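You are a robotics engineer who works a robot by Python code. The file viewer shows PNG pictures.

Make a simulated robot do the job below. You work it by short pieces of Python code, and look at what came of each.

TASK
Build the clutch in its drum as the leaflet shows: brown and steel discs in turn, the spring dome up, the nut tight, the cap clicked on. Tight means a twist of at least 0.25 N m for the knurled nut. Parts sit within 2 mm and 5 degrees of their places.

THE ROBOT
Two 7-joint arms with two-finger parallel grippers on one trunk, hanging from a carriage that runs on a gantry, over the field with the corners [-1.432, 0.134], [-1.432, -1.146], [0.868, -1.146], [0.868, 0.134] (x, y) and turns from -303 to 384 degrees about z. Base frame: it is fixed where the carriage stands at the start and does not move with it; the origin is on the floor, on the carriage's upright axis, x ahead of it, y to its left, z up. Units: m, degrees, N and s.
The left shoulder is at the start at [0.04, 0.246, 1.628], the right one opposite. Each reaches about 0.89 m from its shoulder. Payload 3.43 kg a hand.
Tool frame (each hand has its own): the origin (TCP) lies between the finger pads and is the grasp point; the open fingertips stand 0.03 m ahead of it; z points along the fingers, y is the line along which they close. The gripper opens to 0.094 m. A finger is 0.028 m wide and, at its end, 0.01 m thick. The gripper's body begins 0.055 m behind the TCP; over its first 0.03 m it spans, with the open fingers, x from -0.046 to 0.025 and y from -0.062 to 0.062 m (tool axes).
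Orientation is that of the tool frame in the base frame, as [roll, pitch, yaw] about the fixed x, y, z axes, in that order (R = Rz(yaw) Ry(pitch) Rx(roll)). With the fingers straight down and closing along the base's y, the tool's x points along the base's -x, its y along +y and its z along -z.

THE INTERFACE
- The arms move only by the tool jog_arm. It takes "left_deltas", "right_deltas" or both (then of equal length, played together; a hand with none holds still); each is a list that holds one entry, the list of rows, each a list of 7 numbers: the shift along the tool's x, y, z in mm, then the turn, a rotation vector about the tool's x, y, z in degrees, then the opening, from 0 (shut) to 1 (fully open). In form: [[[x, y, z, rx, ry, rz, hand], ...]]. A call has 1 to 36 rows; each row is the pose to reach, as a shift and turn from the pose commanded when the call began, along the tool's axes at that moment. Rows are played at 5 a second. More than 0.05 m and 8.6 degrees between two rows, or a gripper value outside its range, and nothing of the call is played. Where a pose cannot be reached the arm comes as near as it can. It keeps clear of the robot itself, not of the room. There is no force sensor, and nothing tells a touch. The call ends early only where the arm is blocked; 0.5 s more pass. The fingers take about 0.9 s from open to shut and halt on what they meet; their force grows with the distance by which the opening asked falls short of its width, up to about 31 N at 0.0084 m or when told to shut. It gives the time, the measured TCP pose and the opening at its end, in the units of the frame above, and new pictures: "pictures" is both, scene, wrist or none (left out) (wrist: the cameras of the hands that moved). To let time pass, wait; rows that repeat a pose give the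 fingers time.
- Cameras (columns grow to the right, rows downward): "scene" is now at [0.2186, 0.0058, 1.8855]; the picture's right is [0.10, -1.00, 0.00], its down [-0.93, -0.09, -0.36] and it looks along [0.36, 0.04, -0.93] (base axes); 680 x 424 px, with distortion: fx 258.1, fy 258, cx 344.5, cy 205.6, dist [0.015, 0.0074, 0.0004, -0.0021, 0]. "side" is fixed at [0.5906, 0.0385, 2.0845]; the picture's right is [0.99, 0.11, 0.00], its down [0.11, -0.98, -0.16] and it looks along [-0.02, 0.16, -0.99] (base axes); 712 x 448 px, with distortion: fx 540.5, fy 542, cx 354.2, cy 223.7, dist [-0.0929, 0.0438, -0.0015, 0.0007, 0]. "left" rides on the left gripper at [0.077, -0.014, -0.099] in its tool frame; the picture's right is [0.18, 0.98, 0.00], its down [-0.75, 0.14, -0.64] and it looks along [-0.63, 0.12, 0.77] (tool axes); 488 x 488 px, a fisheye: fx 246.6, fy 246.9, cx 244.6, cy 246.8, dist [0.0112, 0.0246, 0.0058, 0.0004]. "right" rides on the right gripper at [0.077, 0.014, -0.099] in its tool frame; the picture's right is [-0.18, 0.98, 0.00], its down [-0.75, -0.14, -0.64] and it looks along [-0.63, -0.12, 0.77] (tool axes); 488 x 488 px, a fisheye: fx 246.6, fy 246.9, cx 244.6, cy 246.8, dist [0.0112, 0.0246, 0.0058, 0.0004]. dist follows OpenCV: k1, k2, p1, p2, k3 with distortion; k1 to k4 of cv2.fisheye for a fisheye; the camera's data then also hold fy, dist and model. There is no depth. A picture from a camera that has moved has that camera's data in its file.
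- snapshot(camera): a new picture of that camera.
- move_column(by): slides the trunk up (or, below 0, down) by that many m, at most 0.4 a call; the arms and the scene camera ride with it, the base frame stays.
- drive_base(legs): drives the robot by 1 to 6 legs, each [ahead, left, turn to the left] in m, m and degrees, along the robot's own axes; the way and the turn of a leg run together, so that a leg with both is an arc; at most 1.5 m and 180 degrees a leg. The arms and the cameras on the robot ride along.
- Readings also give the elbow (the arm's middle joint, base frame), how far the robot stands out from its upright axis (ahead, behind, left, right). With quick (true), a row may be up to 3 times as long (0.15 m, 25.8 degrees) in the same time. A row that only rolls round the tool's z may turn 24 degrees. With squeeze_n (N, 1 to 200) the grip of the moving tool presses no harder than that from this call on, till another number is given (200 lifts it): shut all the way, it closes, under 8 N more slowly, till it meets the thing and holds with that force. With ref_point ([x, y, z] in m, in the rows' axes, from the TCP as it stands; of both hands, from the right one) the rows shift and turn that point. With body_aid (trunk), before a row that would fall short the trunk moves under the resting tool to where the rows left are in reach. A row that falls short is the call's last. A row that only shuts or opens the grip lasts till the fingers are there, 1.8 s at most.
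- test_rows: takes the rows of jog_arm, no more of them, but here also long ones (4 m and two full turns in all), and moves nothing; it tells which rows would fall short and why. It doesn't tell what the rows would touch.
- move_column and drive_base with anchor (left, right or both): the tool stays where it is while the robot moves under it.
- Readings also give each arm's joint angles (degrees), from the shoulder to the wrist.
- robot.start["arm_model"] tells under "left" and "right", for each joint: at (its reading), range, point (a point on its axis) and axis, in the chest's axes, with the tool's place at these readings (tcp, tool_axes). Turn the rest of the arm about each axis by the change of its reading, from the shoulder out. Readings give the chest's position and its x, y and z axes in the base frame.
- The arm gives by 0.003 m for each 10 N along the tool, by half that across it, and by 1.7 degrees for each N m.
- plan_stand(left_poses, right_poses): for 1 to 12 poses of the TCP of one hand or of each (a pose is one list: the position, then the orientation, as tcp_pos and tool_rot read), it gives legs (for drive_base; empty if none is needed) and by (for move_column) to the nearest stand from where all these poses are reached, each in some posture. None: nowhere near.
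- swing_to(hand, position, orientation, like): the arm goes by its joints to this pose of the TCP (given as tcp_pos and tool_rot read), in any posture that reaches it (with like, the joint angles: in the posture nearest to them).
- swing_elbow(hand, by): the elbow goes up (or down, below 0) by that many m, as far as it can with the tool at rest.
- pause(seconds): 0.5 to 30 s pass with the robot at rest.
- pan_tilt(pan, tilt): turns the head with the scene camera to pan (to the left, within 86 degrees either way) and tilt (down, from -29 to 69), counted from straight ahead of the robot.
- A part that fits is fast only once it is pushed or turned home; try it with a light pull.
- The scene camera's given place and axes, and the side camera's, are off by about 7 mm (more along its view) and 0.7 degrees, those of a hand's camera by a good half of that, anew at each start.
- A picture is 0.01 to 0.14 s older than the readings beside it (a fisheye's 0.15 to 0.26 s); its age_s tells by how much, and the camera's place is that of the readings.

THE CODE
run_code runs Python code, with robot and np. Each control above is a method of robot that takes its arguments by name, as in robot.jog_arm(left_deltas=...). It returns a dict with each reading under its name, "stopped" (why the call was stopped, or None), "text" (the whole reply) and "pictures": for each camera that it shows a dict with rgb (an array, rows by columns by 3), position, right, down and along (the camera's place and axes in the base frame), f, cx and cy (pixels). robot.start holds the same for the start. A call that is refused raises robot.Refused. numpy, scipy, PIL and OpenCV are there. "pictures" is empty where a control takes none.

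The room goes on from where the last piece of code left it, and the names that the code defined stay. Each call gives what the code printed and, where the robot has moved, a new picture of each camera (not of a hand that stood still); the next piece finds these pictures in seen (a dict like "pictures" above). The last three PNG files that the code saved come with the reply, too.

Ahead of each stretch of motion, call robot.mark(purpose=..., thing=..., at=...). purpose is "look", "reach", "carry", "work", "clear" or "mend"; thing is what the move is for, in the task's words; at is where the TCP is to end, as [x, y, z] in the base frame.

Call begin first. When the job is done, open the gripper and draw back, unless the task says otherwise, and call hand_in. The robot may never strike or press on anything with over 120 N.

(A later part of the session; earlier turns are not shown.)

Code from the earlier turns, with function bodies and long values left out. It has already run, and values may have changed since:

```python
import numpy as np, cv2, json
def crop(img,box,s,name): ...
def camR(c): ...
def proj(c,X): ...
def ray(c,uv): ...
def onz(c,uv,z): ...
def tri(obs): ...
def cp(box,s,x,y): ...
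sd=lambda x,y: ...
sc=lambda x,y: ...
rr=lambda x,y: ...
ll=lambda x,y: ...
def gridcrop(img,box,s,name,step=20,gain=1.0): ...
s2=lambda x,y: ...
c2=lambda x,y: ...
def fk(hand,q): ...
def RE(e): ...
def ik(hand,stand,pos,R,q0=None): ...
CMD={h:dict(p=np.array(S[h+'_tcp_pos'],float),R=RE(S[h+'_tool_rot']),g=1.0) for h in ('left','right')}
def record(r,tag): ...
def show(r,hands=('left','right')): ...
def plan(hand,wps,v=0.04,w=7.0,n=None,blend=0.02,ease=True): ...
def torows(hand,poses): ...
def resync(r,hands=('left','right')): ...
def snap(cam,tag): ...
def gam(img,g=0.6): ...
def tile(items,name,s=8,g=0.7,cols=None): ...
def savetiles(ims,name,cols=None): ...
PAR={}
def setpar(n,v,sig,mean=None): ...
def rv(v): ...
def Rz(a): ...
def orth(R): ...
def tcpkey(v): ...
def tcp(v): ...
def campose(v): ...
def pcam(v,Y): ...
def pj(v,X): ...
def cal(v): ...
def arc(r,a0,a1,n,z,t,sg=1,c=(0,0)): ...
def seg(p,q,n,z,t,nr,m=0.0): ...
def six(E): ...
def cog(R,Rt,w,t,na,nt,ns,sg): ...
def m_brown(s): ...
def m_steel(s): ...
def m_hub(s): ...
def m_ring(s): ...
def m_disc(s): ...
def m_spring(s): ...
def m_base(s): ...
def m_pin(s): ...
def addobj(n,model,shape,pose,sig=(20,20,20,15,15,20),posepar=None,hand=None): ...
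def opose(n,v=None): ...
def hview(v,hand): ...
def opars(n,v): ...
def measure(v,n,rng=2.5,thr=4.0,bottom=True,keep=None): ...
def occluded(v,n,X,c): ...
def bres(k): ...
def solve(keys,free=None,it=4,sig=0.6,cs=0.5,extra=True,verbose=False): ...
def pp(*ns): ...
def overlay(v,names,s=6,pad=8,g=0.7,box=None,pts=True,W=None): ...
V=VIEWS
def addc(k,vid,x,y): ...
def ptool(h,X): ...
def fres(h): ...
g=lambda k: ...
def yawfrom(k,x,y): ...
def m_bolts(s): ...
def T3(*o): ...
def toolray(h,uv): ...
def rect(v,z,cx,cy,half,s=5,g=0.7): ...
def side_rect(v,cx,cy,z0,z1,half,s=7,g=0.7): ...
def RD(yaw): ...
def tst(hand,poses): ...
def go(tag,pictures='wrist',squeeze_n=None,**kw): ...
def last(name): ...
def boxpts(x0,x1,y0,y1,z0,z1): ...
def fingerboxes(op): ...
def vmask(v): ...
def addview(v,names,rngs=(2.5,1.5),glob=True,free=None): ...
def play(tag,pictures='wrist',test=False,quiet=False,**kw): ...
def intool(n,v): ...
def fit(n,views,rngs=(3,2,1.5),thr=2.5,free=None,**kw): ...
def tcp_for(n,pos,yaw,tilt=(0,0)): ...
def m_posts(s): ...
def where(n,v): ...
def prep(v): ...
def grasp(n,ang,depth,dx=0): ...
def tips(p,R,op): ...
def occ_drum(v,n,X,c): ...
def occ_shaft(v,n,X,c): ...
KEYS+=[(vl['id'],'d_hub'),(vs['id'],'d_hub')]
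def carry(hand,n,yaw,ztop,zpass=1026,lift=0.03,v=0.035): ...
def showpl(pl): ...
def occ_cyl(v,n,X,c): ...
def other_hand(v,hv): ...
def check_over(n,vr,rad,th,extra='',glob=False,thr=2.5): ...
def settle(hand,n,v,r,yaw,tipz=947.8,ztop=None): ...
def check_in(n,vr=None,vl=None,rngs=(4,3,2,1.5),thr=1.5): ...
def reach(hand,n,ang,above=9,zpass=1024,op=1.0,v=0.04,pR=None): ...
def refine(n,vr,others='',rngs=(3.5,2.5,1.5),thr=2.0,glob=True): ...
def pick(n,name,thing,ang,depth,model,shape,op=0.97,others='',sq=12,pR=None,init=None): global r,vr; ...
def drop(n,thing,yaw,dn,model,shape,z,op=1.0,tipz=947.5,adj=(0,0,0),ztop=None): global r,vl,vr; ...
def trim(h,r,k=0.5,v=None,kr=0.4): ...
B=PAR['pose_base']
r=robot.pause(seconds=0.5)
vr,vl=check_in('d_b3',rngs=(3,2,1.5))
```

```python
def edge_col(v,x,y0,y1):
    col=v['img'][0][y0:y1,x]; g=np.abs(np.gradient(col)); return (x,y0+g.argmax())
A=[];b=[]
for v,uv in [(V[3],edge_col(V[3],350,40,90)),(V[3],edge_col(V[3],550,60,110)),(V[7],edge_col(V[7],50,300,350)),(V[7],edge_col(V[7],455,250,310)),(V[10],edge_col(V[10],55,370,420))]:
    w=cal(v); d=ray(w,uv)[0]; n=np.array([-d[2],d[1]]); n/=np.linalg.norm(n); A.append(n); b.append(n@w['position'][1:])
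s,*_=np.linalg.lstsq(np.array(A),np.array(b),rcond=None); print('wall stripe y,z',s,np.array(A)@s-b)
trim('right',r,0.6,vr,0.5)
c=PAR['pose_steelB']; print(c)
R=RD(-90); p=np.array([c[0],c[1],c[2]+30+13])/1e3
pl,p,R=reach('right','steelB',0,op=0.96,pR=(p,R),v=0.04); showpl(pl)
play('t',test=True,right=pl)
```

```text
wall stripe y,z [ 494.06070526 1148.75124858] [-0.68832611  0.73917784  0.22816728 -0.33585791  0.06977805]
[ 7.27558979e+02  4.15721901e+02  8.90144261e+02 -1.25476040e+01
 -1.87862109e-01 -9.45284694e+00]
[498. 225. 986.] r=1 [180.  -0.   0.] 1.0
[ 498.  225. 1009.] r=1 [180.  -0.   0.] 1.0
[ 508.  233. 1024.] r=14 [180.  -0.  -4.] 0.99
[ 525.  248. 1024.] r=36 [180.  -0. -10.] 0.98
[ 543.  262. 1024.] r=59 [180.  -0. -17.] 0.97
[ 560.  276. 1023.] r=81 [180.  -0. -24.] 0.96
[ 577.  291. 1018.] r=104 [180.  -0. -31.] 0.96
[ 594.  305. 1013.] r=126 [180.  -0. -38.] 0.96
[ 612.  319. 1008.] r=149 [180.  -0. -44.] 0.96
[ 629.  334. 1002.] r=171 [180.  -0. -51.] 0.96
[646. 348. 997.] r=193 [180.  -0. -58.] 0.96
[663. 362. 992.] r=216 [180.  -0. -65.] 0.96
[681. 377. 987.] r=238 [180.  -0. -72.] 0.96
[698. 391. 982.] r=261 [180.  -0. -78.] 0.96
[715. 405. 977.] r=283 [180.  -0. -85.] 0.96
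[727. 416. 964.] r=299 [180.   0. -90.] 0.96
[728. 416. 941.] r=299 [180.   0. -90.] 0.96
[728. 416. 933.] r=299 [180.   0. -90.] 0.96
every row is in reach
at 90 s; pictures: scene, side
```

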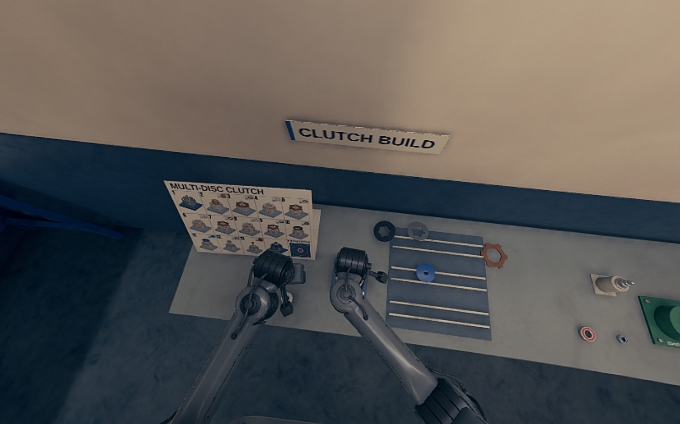

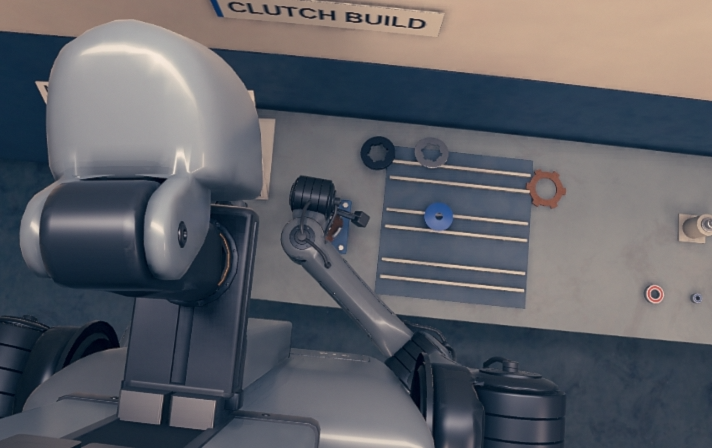

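```python
robot.mark(purpose='reach',thing='third steel disc',at=list(p))
r=go('preSB',right=pl)
print(r['stands out'])
vr=last('right'); refine('steelB',vr,'spring black brownD')
```

```text
t 94.0 stopped None
right [0.7301 0.4146 0.9326] [-179.9, -0.2, -90.1] open 0.09 meas-cmd mm [ 2.5 -1.1 -0.5] deg [-0.2 -0.1 -0.1] q [24.2, -12.8, 13.4, 51.5, 46.8, -66.2, -50.7]
chest [0.5001, -0.0992, 1.5511]
[0.566, 0.127, 0.342, 0.315]
{'steelB': (0.45, 68), 'spring': (0.15, 11), 'black': (0.47, 120), 'brownD': (0.09, 4)}
pose_steelB [727.54, 415.45, 890.3, -12.51, -0.17, -9.04] +- [0.28, 0.31, 0.52, 0.22, 0.24, 0.5]
s_steel [20.45, 39.23, 24.47, 4.47, 2.42] +- [0.05, 0.05, 0.07, 0.07, 0.2]
tcp_right_38 [-0.78, 0.87, 0.42, 0.01, -0.09, 0.03] +- [0.31, 0.3, 0.24, 0.1, 0.07, 0.05]
mount_right [4.43, -0.95, -1.26, -0.21, -0.64, 0.02] +- [0.22, 0.2, 0.41, 0.04, 0.04, 0.05]
in tool [-0.04, -1.58, -42.78, -0.0, -12.31, 81.04]
at 94 s; pictures: scene, right, side, a.png
```

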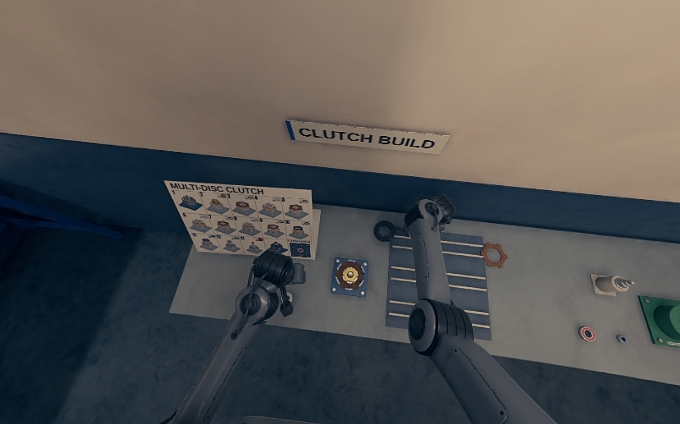

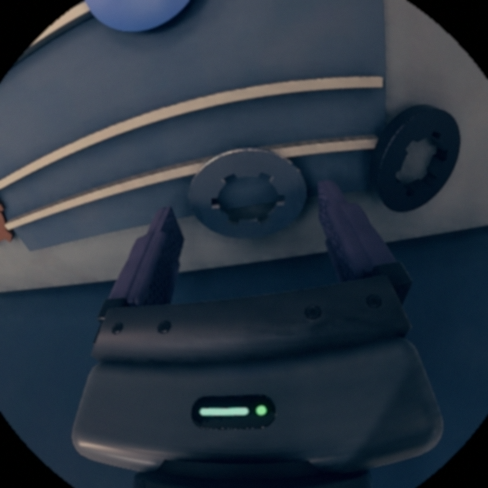

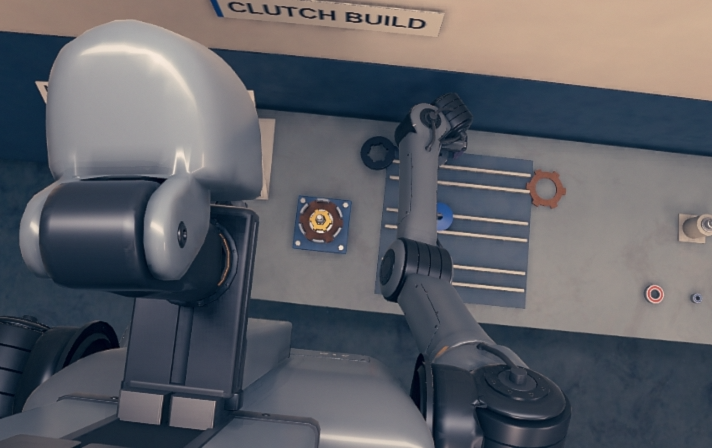

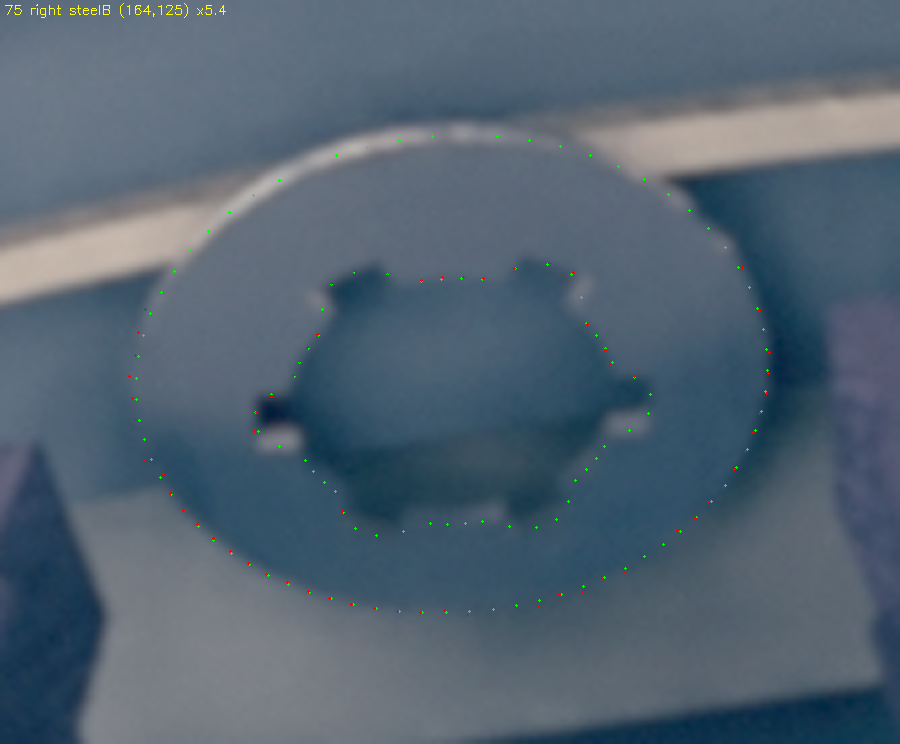

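```python
c=PAR['pose_steelB']; R=RD(-90); p=np.array([c[0],c[1]-0.3,c[2]+30-3.3])/1e3
pick('steelB','in_s3','third steel disc',0,0,m_steel,'s_steel',op=0.92,others='black',pR=(p,R))
```

```text
t 96.7 stopped None
right [0.7284 0.4153 0.9159] [-179.9, 0.2, -90.2] open 0.0781 meas-cmd mm [ 0.9  0.1 -1.1] deg [ 0.2 -0.1 -0.2] q [25.1, -12.9, 16.0, 47.6, 42.8, -62.6, -48.1]
chest [0.5001, -0.0991, 1.5511]
{'black': (0.4, 93)}
in_s3 {76: (0.32, 51)}
pose_in_s3 [-0.2, -0.19, -25.76, -0.27, -12.48, 81.4] +- [0.48, 0.16, 0.8, 0.42, 0.56, 0.71]
at 97 s; pictures: scene, right, side, a.png
```

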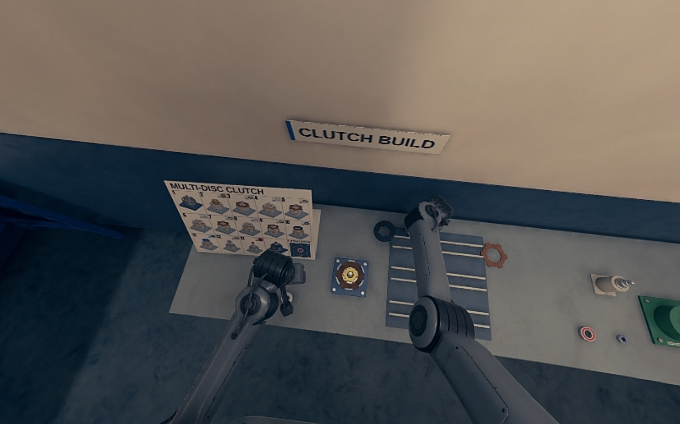

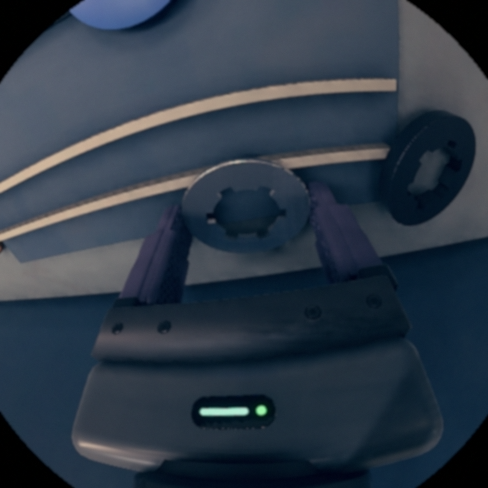

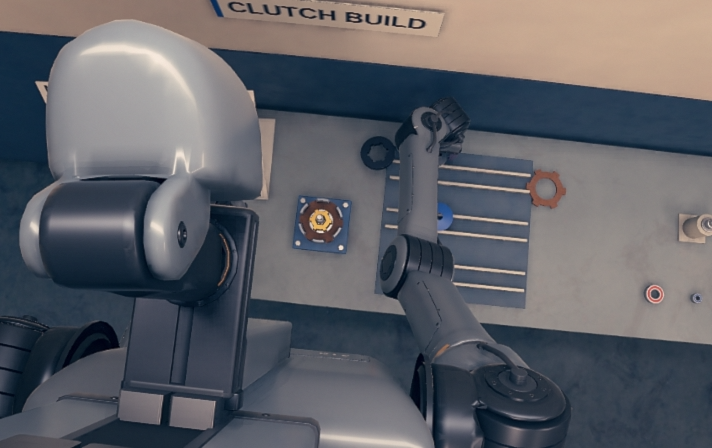

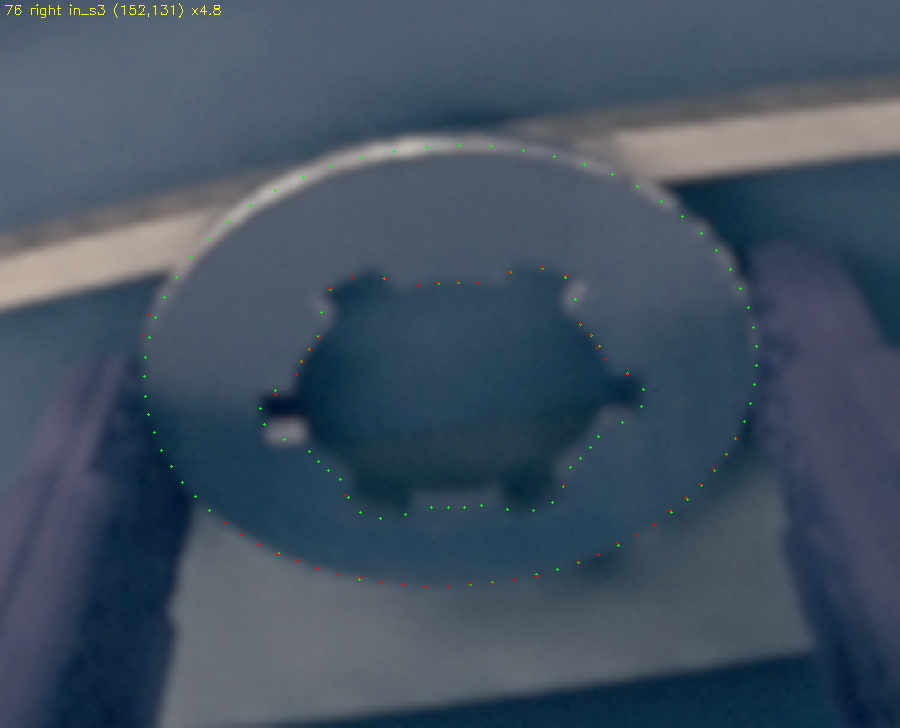

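```python
trim('right',r,0.7,vr)
pl,p,R=carry('right','in_s3',-0.3,1003,zpass=1030,v=0.035); showpl(pl)
robot.mark(purpose='carry',thing='third steel disc',at=list(p))
r=go('s3_high',right=pl)
vr=last('right')
fit('in_s3',[vr],rngs=(4,3,2)); where('in_s3',vr)
vr['held']=[('in_s3',41,-3,0)]; print(addview(vr,'base posts')); where('in_s3',vr)
savetiles([overlay(vr,['in_s3','base'],W=900,pad=20)],'a.png')
```

```text
[727. 414. 924.] r=298 [-180.    0.  -90.] 0.0
[718. 406. 945.] r=286 [-180.    1.  -90.] 0.0
[699. 391. 968.] r=261 [180.   2. -89.] 0.0
[674. 369. 979.] r=228 [180.   3. -88.] 0.0
[649. 347. 990.] r=195 [180.   5. -87.] 0.0
[ 623.  325. 1000.] r=161 [180.   6. -86.] 0.0
[ 598.  304. 1011.] r=128 [180.   8. -85.] 0.0
[ 573.  282. 1022.] r=95 [-180.   10.  -84.] 0.0
[ 547.  260. 1031.] r=61 [-180.   11.  -82.] 0.0
[ 521.  237. 1032.] r=27 [-180.   12.  -82.] 0.0
[ 503.  222. 1031.] r=6 [-180.   12.  -82.] 0.0
[ 499.  218. 1028.] r=6 [-180.   12.  -82.] 0.0
t 100.4 stopped None
right [0.4981 0.2163 1.0295] [-179.9, 12.4, -81.9] open 0.078 meas-cmd mm [-0.5 -2.   1.4] deg [-0.1   0.16 -0.24] q [2.1, 12.8, -60.1, 104.0, 30.1, -86.0, 23.7]
chest [0.5, -0.0992, 1.5515]
in_s3 {77: (0.28, 52)}
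pose_in_s3 [0.04, -0.22, -25.02, 0.07, -12.36, 81.14] +- [0.58, 0.21, 0.95, 0.39, 0.52, 0.52]
in_s3 rel. drum axis [-0.45 -2.36] z 1005.1 lean [-0.16 -0.06] yaw -0.83
{'base': (0.36, 23), 'posts': (0.58, 57)}
in_s3 rel. drum axis [ 1.07 -1.41] z 1006.2 lean [-0.28 -0.14] yaw -0.78
at 100 s; pictures: scene, right, side, a.png
```

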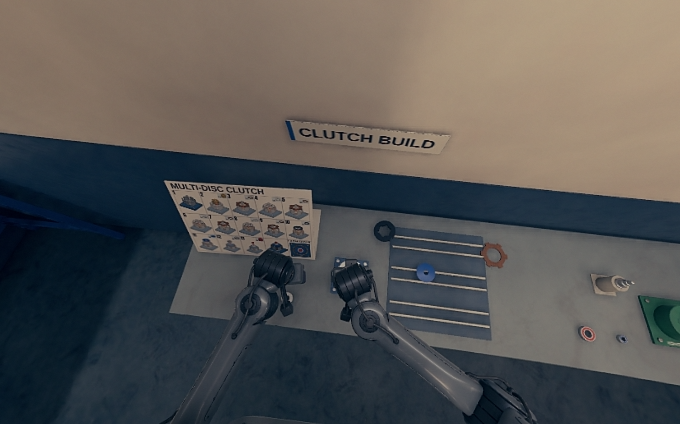

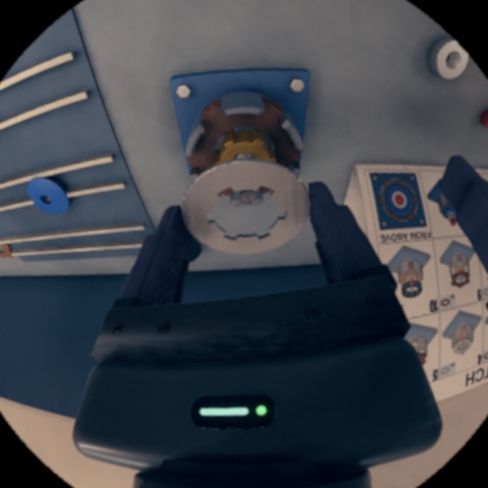

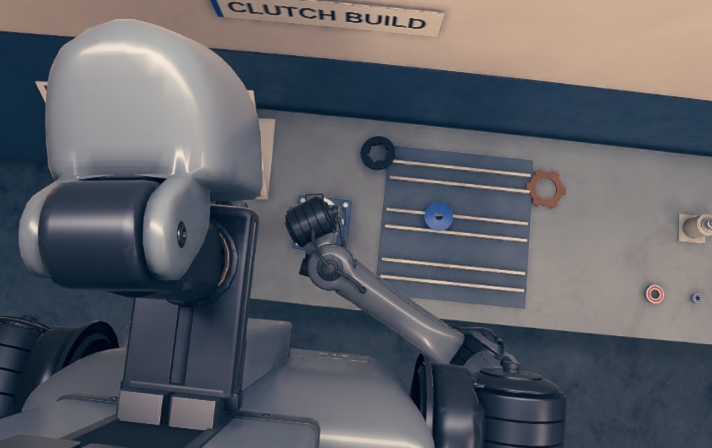

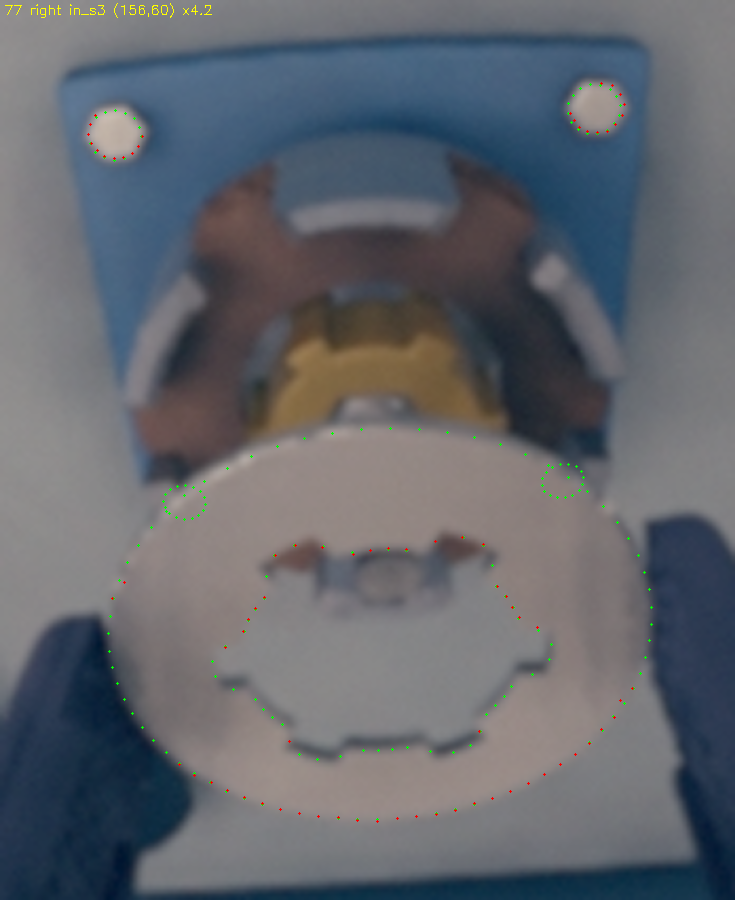

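```python
p,R=settle('right','in_s3',vr,r,-0.2,tipz=949.0)
robot.mark(purpose='carry',thing='third steel disc',at=list(p))
pl=plan('right',[(p+[0,0,0.03],R,0),(p,R,0)],v=0.015,blend=0.004)
r=go('s3_low',right=pl+[pl[-1]])
vr=last('right')
vl=check_over('in_s3',vr,41,3,extra='spring')
```

```text
shift [ -0.9    1.48 -49.39] turn [-0.15  0.3   0.47]
t 101.8 stopped None
right [0.498  0.2196 0.9799] [179.4, 12.2, -81.3] open 0.078 meas-cmd mm [-0.8  0.8 -1.3] deg [-0.24  0.48  0.12] q [-2.3, 9.2, -53.4, 95.7, 21.7, -77.1, 24.6]
chest [0.5007, -0.0997, 1.5524]
{'base': (0.34, 20), 'posts': (0.47, 39), 'pin': (0.75, 8), 'spring': (0.36, 41)}
{'base': (0.23, 31), 'posts': (0.45, 43), 'nut': (0.13, 47), 'cap': (0.21, 33)}
{(78, 'base'): (0.35, 20), (78, 'posts'): (0.48, 39), (78, 'pin'): (0.72, 8), (78, 'spring'): (0.36, 41), (79, 'base'): (0.24, 31), (79, 'posts'): (0.45, 43), (79, 'nut'): (0.13, 47), (79, 'cap'): (0.21, 33), (78, 'in_s3'): (0.37, 34), (79, 'in_s3'): (0.49, 19)}
pose_in_s3 [-0.24, -0.21, -25.15, -0.5, -12.21, 81.47] +- [0.2, 0.16, 0.41, 0.84, 0.7, 0.52]
tcp_right_41 [-0.29, -0.34, -0.14, 0.05, -0.09, 0.01] +- [0.11, 0.16, 0.26, 0.09, 0.06, 0.05]
tcp_left_41 [-0.25, -0.65, -0.27, 0.01, -0.02, -0.02] +- [0.24, 0.22, 0.16, 0.09, 0.07, 0.04]
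in_s3 rel. drum axis [-1.3   0.64] z 955.2 lean [0.98 0.13] yaw 0.32
at 102 s; pictures: scene, right, side, a.png
```

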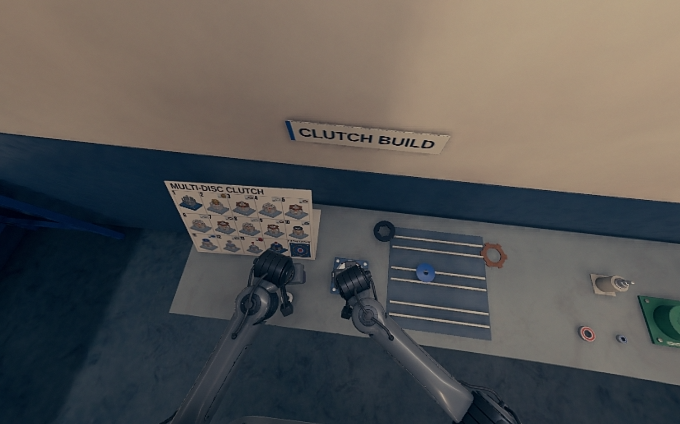

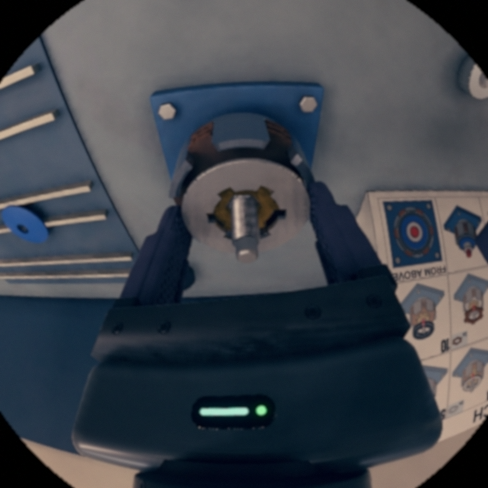

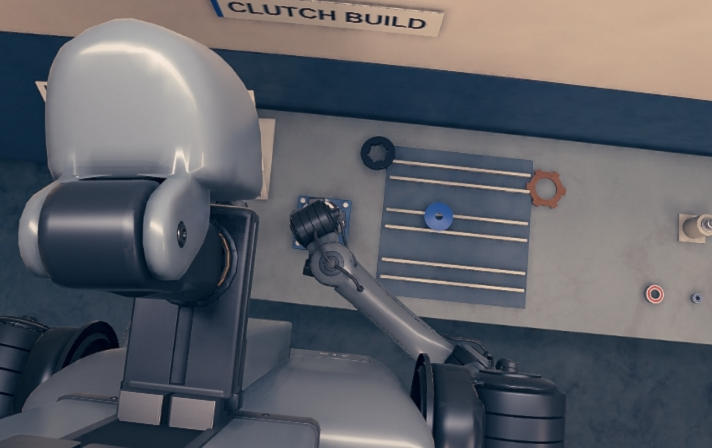

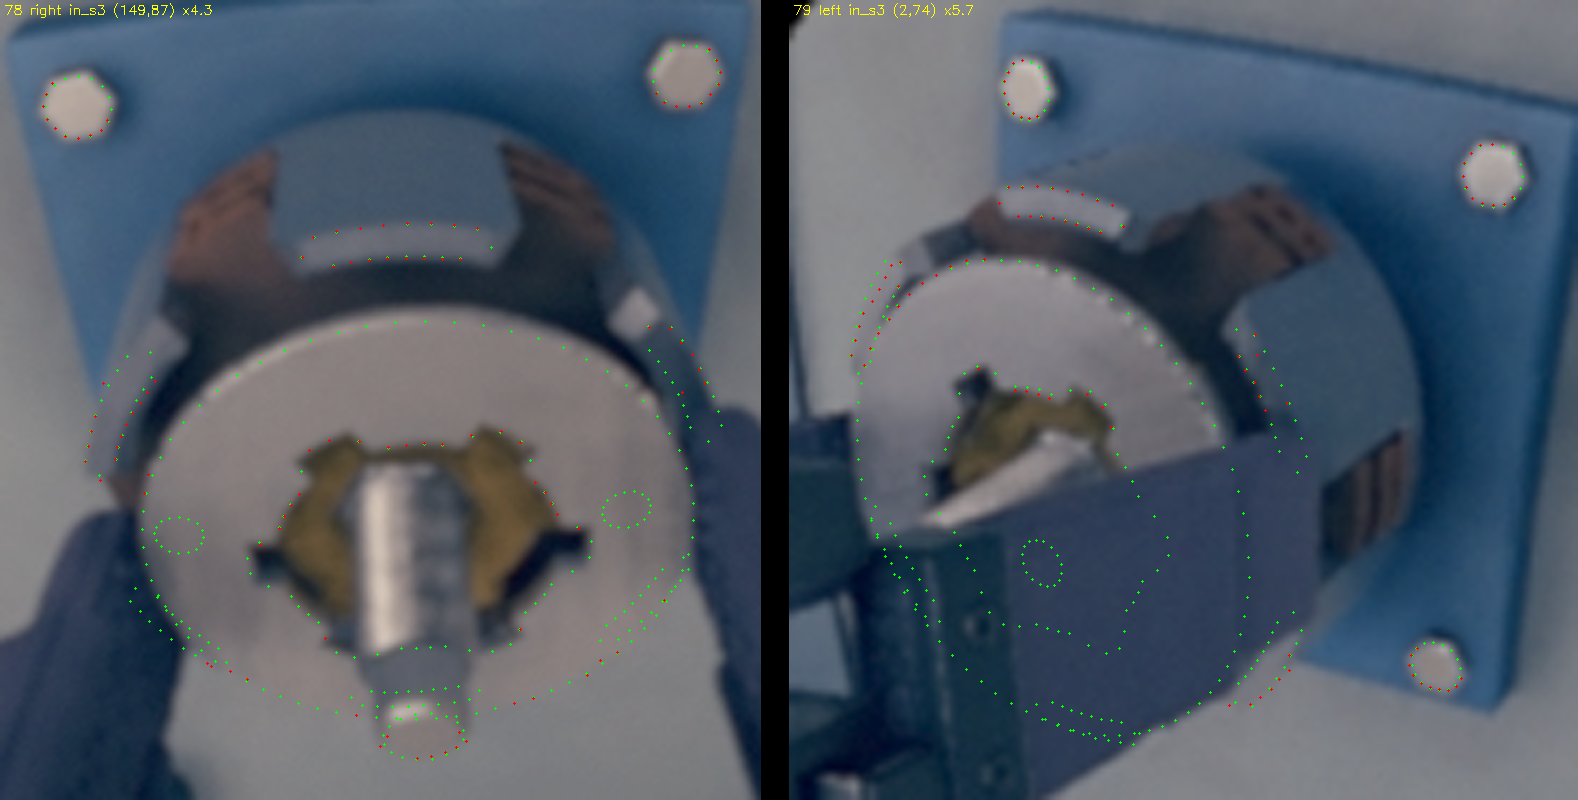

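```python
p=CMD['right']['p']+np.array([1.5,-0.65,0.0])/1e3; R=rv([0,-0.4,-0.3])@CMD['right']['R']
p=p+(rv([0,-0.4,0])@np.array([0,0,25.])-np.array([0,0,25.]))/1e3
r=go('s3_low2',right=[(p,R,0),(p,R,0)])
vr=last('right')
vl=check_over('in_s3',vr,41,3,extra='spring')
```

```text
t 102.5 stopped None
right [0.498  0.2197 0.9789] [179.8, 12.3, -81.8] open 0.0781 meas-cmd mm [-2.1  1.5 -2.3] deg [-0.08  0.51 -0.17] q [-1.7, 9.6, -54.5, 95.7, 22.7, -77.5, 25.2]
chest [0.5004, -0.0997, 1.5523]
{'base': (0.28, 20), 'posts': (0.46, 41), 'pin': (0.81, 6), 'spring': (0.36, 48)}
{'base': (0.23, 31), 'posts': (0.41, 38), 'nut': (0.14, 47), 'cap': (0.16, 33)}
{(80, 'base'): (0.28, 20), (80, 'posts'): (0.47, 41), (80, 'pin'): (0.81, 6), (80, 'spring'): (0.36, 48), (81, 'base'): (0.24, 31), (81, 'posts'): (0.4, 38), (81, 'nut'): (0.14, 47), (81, 'cap'): (0.16, 33), (80, 'in_s3'): (0.38, 34), (81, 'in_s3'): (0.41, 19)}
pose_in_s3 [-0.39, -0.19, -25.44, -0.29, -12.01, 81.35] +- [0.2, 0.15, 0.4, 0.77, 0.72, 0.48]
tcp_right_42 [0.03, -0.36, 0.18, 0.05, -0.15, 0.1] +- [0.11, 0.15, 0.25, 0.09, 0.06, 0.05]
tcp_left_42 [-0.08, -0.56, -0.34, 0.05, -0.02, -0.09] +- [0.24, 0.23, 0.16, 0.1, 0.07, 0.04]
in_s3 rel. drum axis [-0.98  0.96] z 954.7 lean [ 0.37 -0.26] yaw -0.33
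at 102 s; pictures: scene, side, a.png
```

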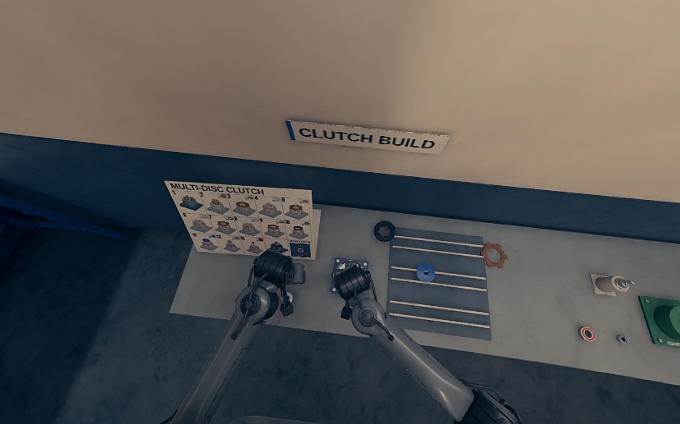

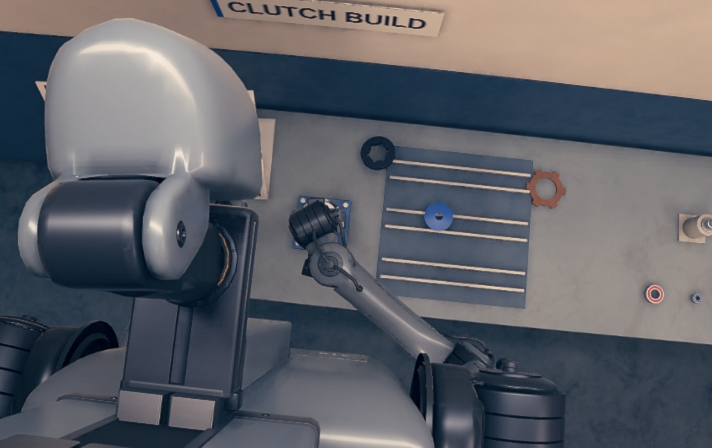

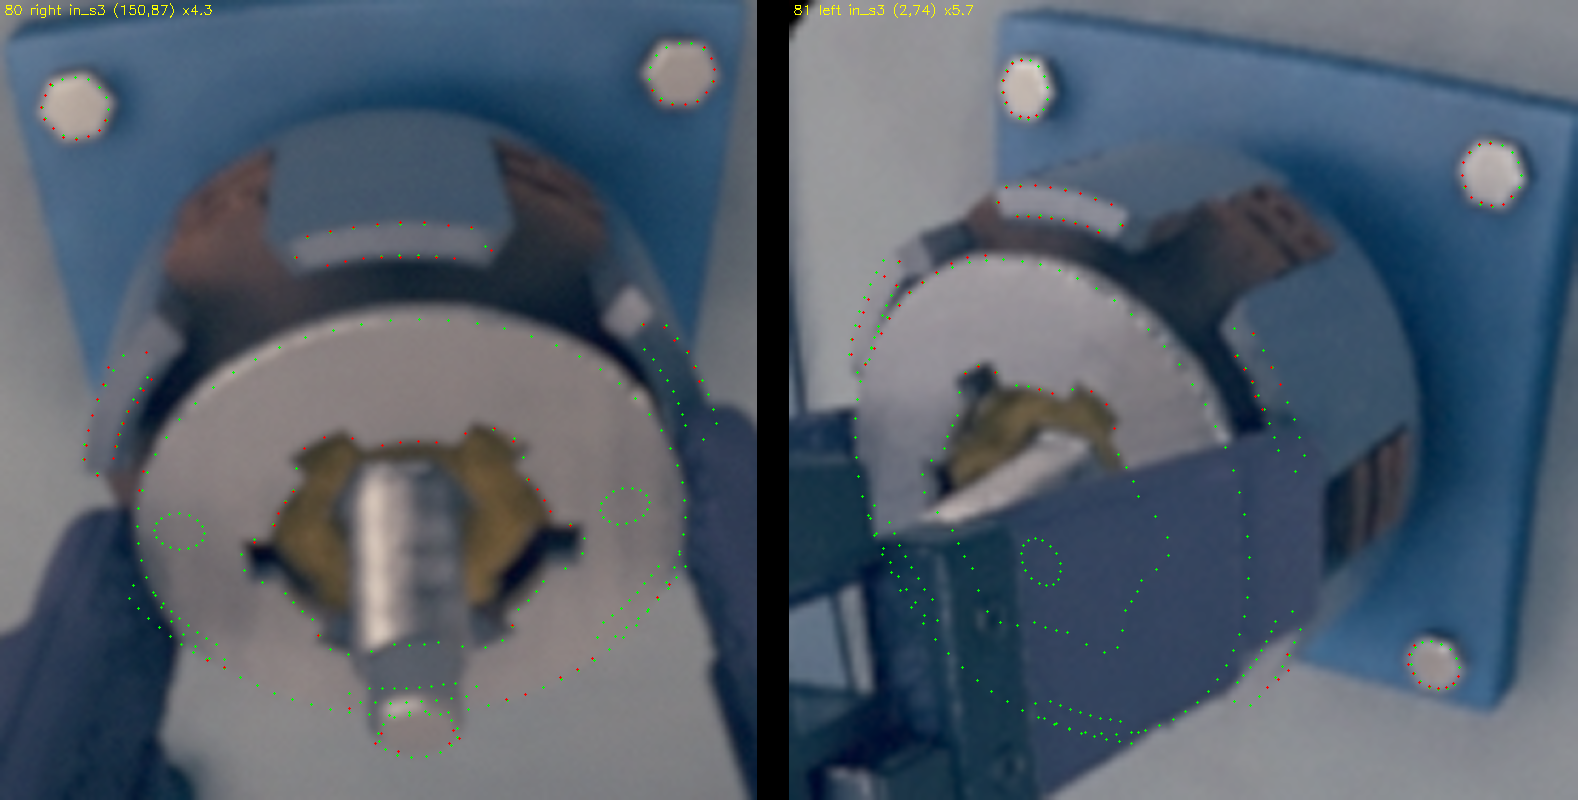

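```python
p=CMD['right']['p']+np.array([1.1,-1.1,0.5])/1e3; R=CMD['right']['R']
r=go('s3_low3',right=[(p,R,0),(p,R,0)])
vr=last('right')
vl=check_over('in_s3',vr,41,3,extra='spring')
```

```text
t 103.0 stopped None
right [0.4999 0.2188 0.979 ] [180.0, 12.3, -81.8] open 0.0781 meas-cmd mm [-1.3  1.7 -2.7] deg [-0.05  0.32 -0.21] q [-1.7, 10.0, -54.6, 96.0, 22.9, -77.7, 25.2]
chest [0.5006, -0.0997, 1.5523]
{'base': (0.24, 20), 'posts': (0.42, 42), 'pin': (0.82, 6), 'spring': (0.34, 48)}
{'base': (0.25, 31), 'posts': (0.4, 37), 'nut': (0.19, 47), 'cap': (0.22, 33)}
{(82, 'base'): (0.24, 20), (82, 'posts'): (0.43, 42), (82, 'pin'): (0.82, 6), (82, 'spring'): (0.34, 48), (83, 'base'): (0.26, 31), (83, 'posts'): (0.4, 37), (83, 'nut'): (0.19, 47), (83, 'cap'): (0.22, 33), (82, 'in_s3'): (0.33, 35), (83, 'in_s3'): (0.48, 18)}
pose_in_s3 [-0.78, -0.09, -26.27, 0.37, -12.18, 81.14] +- [0.2, 0.13, 0.39, 0.64, 0.66, 0.5]
tcp_right_43 [-0.07, -0.43, -0.05, 0.04, -0.08, 0.11] +- [0.11, 0.15, 0.23, 0.09, 0.05, 0.05]
tcp_left_43 [-0.17, -0.33, -0.28, 0.06, -0.01, -0.03] +- [0.24, 0.23, 0.16, 0.1, 0.07, 0.04]
in_s3 rel. drum axis [1.19 0.83] z 954.1 lean [-0.43 -0.21] yaw -0.64
at 103 s; pictures: scene, side, a.png
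```

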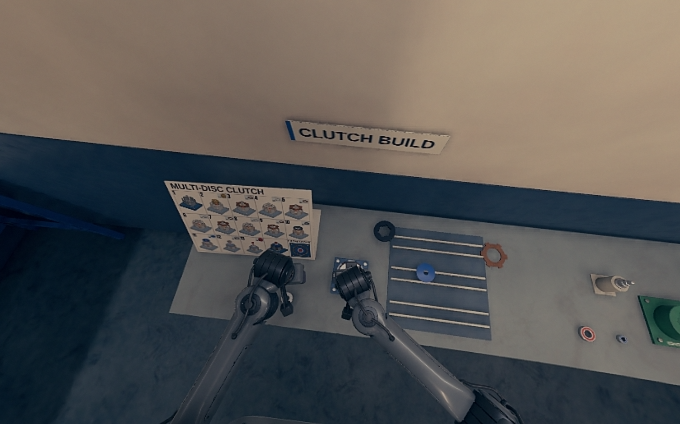

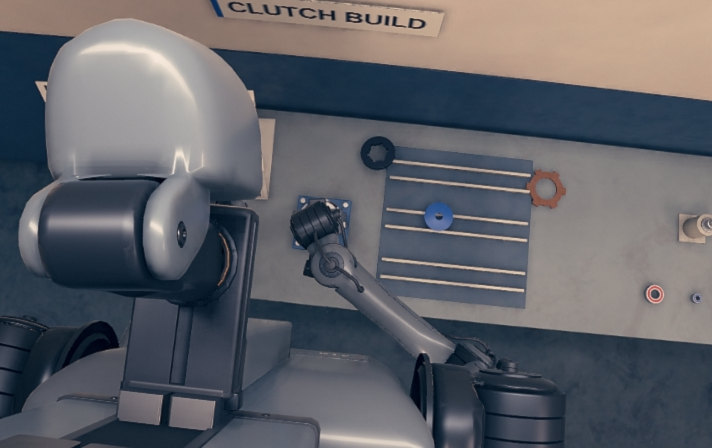

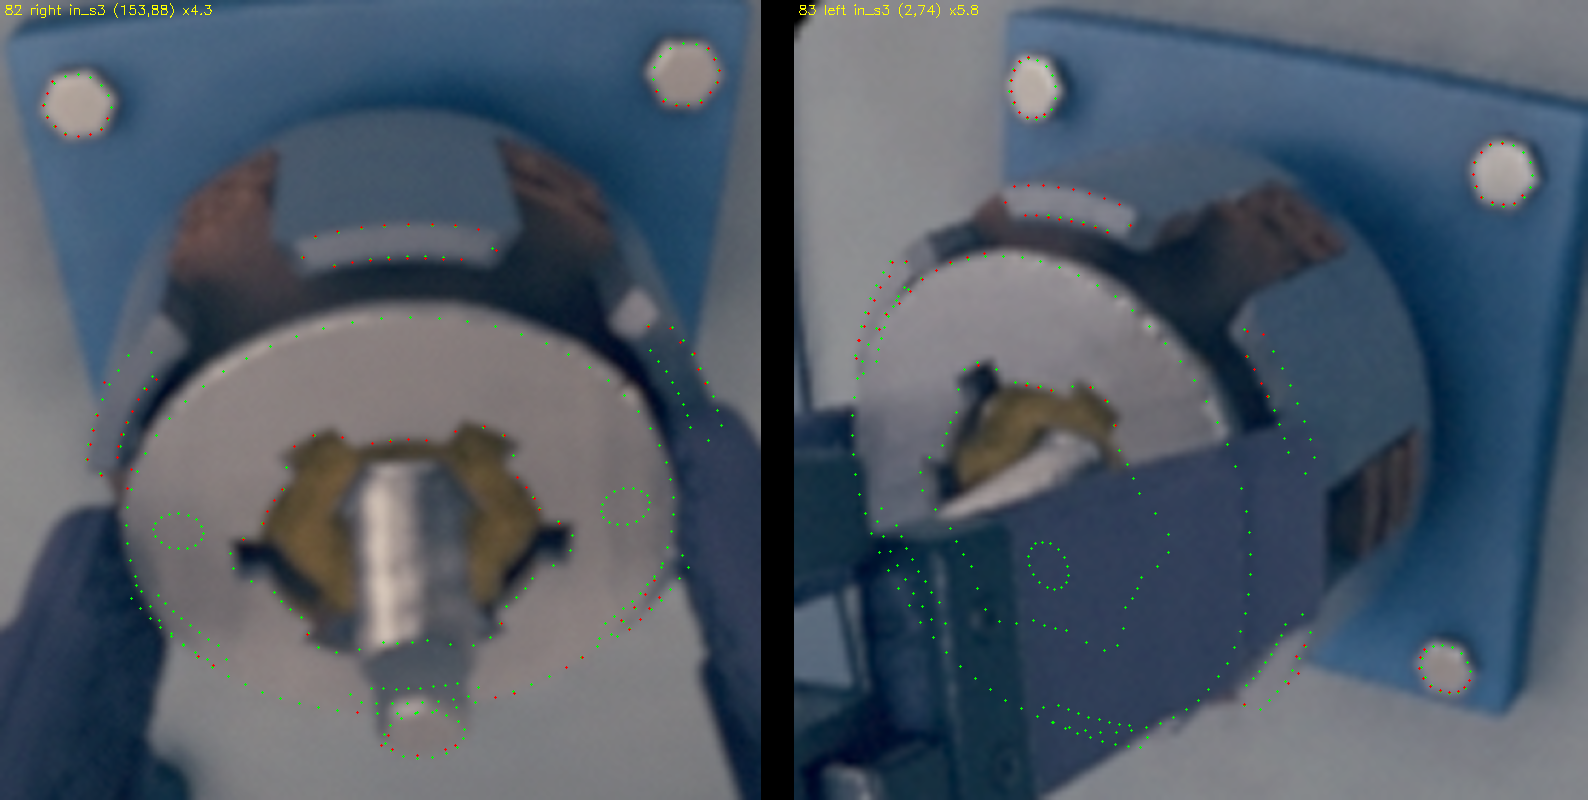

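```python
KEYS[:]=[k for k in KEYS if not(k[1]=='pin' and k[0]>=30) and k[0] not in range(77,84)]
p=CMD['right']['p']+np.array([-0.8,-0.4,-0.2])/1e3; R=CMD['right']['R']
r=go('s3_rel',right=[(p,R,0),(p,R,0),(p,R,0.96),(p,R,0.96)])
B=PAR['pose_base']
addobj('d_s3',m_steel,'s_steel',[B[0],B[1],935.7,0,0,0],sig=(.7,.7,5,3,3,2))
vr,vl=check_in('d_s3',rngs=(3,2,1.5))
```

```text
t 104.3 stopped None
right [0.5002 0.217  0.9809] [-179.8, 12.3, -81.6] open 0.0899 meas-cmd mm [-0.2  0.3 -0.6] deg [-0.02  0.13 -0.05] q [-1.4, 10.1, -55.3, 96.0, 23.2, -77.8, 25.4]
chest [0.5006, -0.0997, 1.5523]
d_s3 {85: (0.36, 59), 86: (0.53, 19)}
pose_d_s3 [498.05, 224.05, 936.02, 0.06, -0.18, 0.2] +- [0.11, 0.17, 0.21, 0.3, 0.35, 0.55]
at 104 s; pictures: scene, right, side, b.png
```

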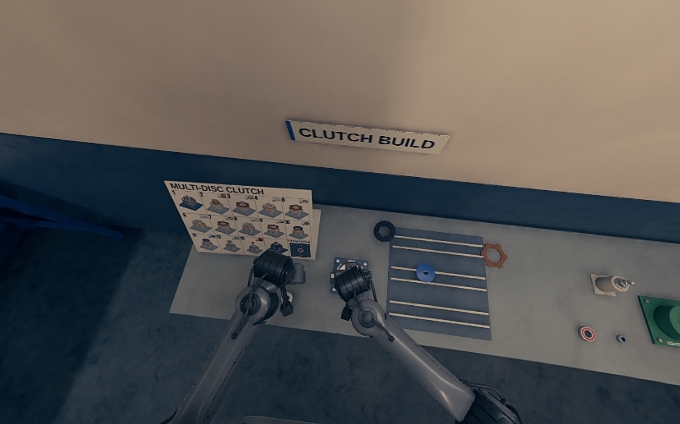

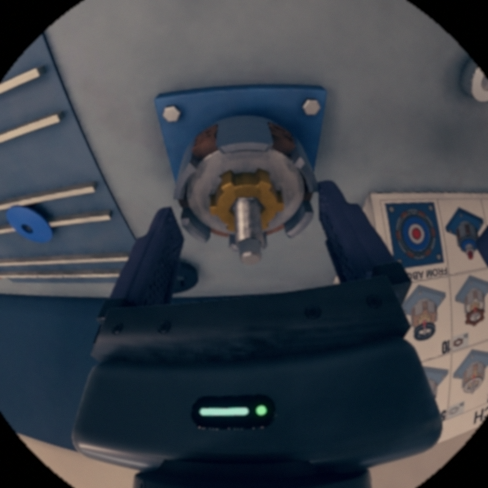

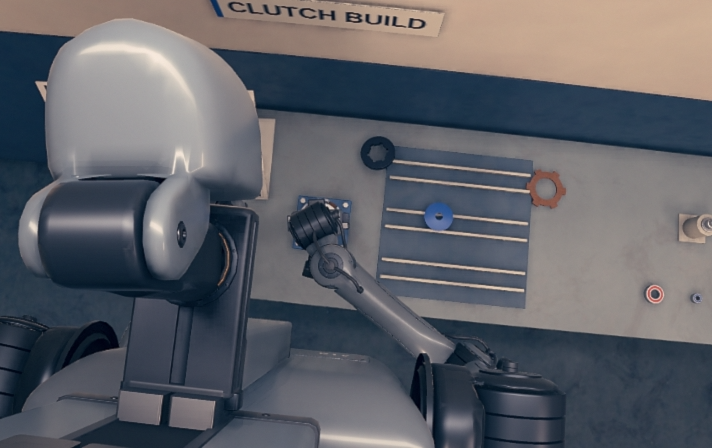

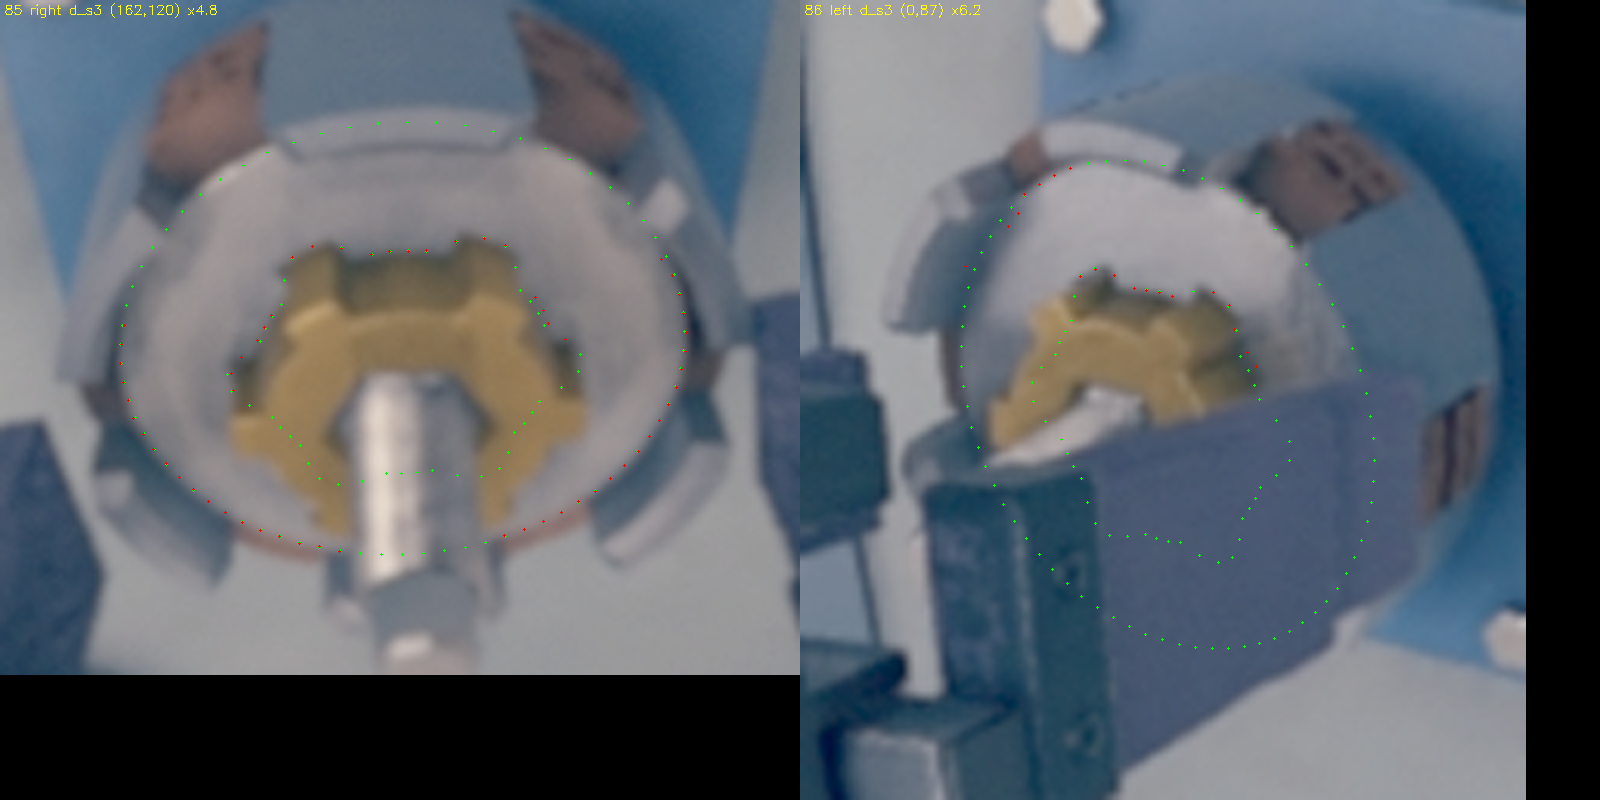

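```python
trim('right',r,0.6,vr,0.5)
pg,Rg=grasp('brownD',0,3.8); print(tips(pg,Rg,94))
pl,p,R=reach('right','brownD',0,op=1.0,above=11,v=0.045,zpass=1028); showpl(pl[:5])
robot.mark(purpose='reach',thing='fourth brown disc',at=list(p))
r=go('preBD',right=pl)
vr=last('right'); refine('brownD',vr,'')
```

```text
[[1010.3  312.3  880.8]
 [ 982.4  313.   882.3]
 [1010.1  302.8  880.8]
 [ 982.2  303.5  882.3]
 [1012.6  406.3  881. ]
 [ 984.7  407.   882.5]
 [1012.8  415.8  881. ]
 [ 984.9  416.5  882.5]]
[500. 217. 990.] r=7 [-180.   12.  -82.] 0.96
[ 500.  217. 1018.] r=7 [-180.   12.  -82.] 0.96
[ 533.  226. 1028.] r=36 [-179.   12.  -76.] 0.98
[ 576.  239. 1027.] r=80 [-179.   11.  -69.] 1.0
[ 619.  251. 1021.] r=125 [-179.   10.  -62.] 1.0
t 107.9 stopped None
right [0.9998 0.3603 0.9258] [179.9, 3.2, -1.4] open 0.0938 meas-cmd mm [-0.1  0.8 -0.6] deg [-0.18  0.12 -0.01] q [18.8, 20.0, 25.0, 44.9, -34.5, -68.8, -85.8]
chest [0.5006, -0.0997, 1.5524]
{'brownD': (0.28, 88)}
pose_brownD [997.84, 359.54, 885.43, 0.15, 3.11, -1.41] +- [0.35, 0.33, 0.48, 0.11, 0.12, 0.11]
s_brown [25.28, 40.22, 47.3, 8.47, 3.82] +- [0.03, 0.04, 0.05, 0.03, 0.13]
tcp_right_45 [-0.26, 0.19, 0.22, -0.0, -0.02, 0.02] +- [0.37, 0.33, 0.38, 0.11, 0.12, 0.1]
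mount_right [4.47, -0.92, -1.27, -0.21, -0.64, 0.03] +- [0.21, 0.19, 0.41, 0.04, 0.04, 0.04]
in tool [0.71, -1.23, -40.52, 0.18, -0.07, -0.02]
at 108 s; pictures: scene, right, side, a.png
```

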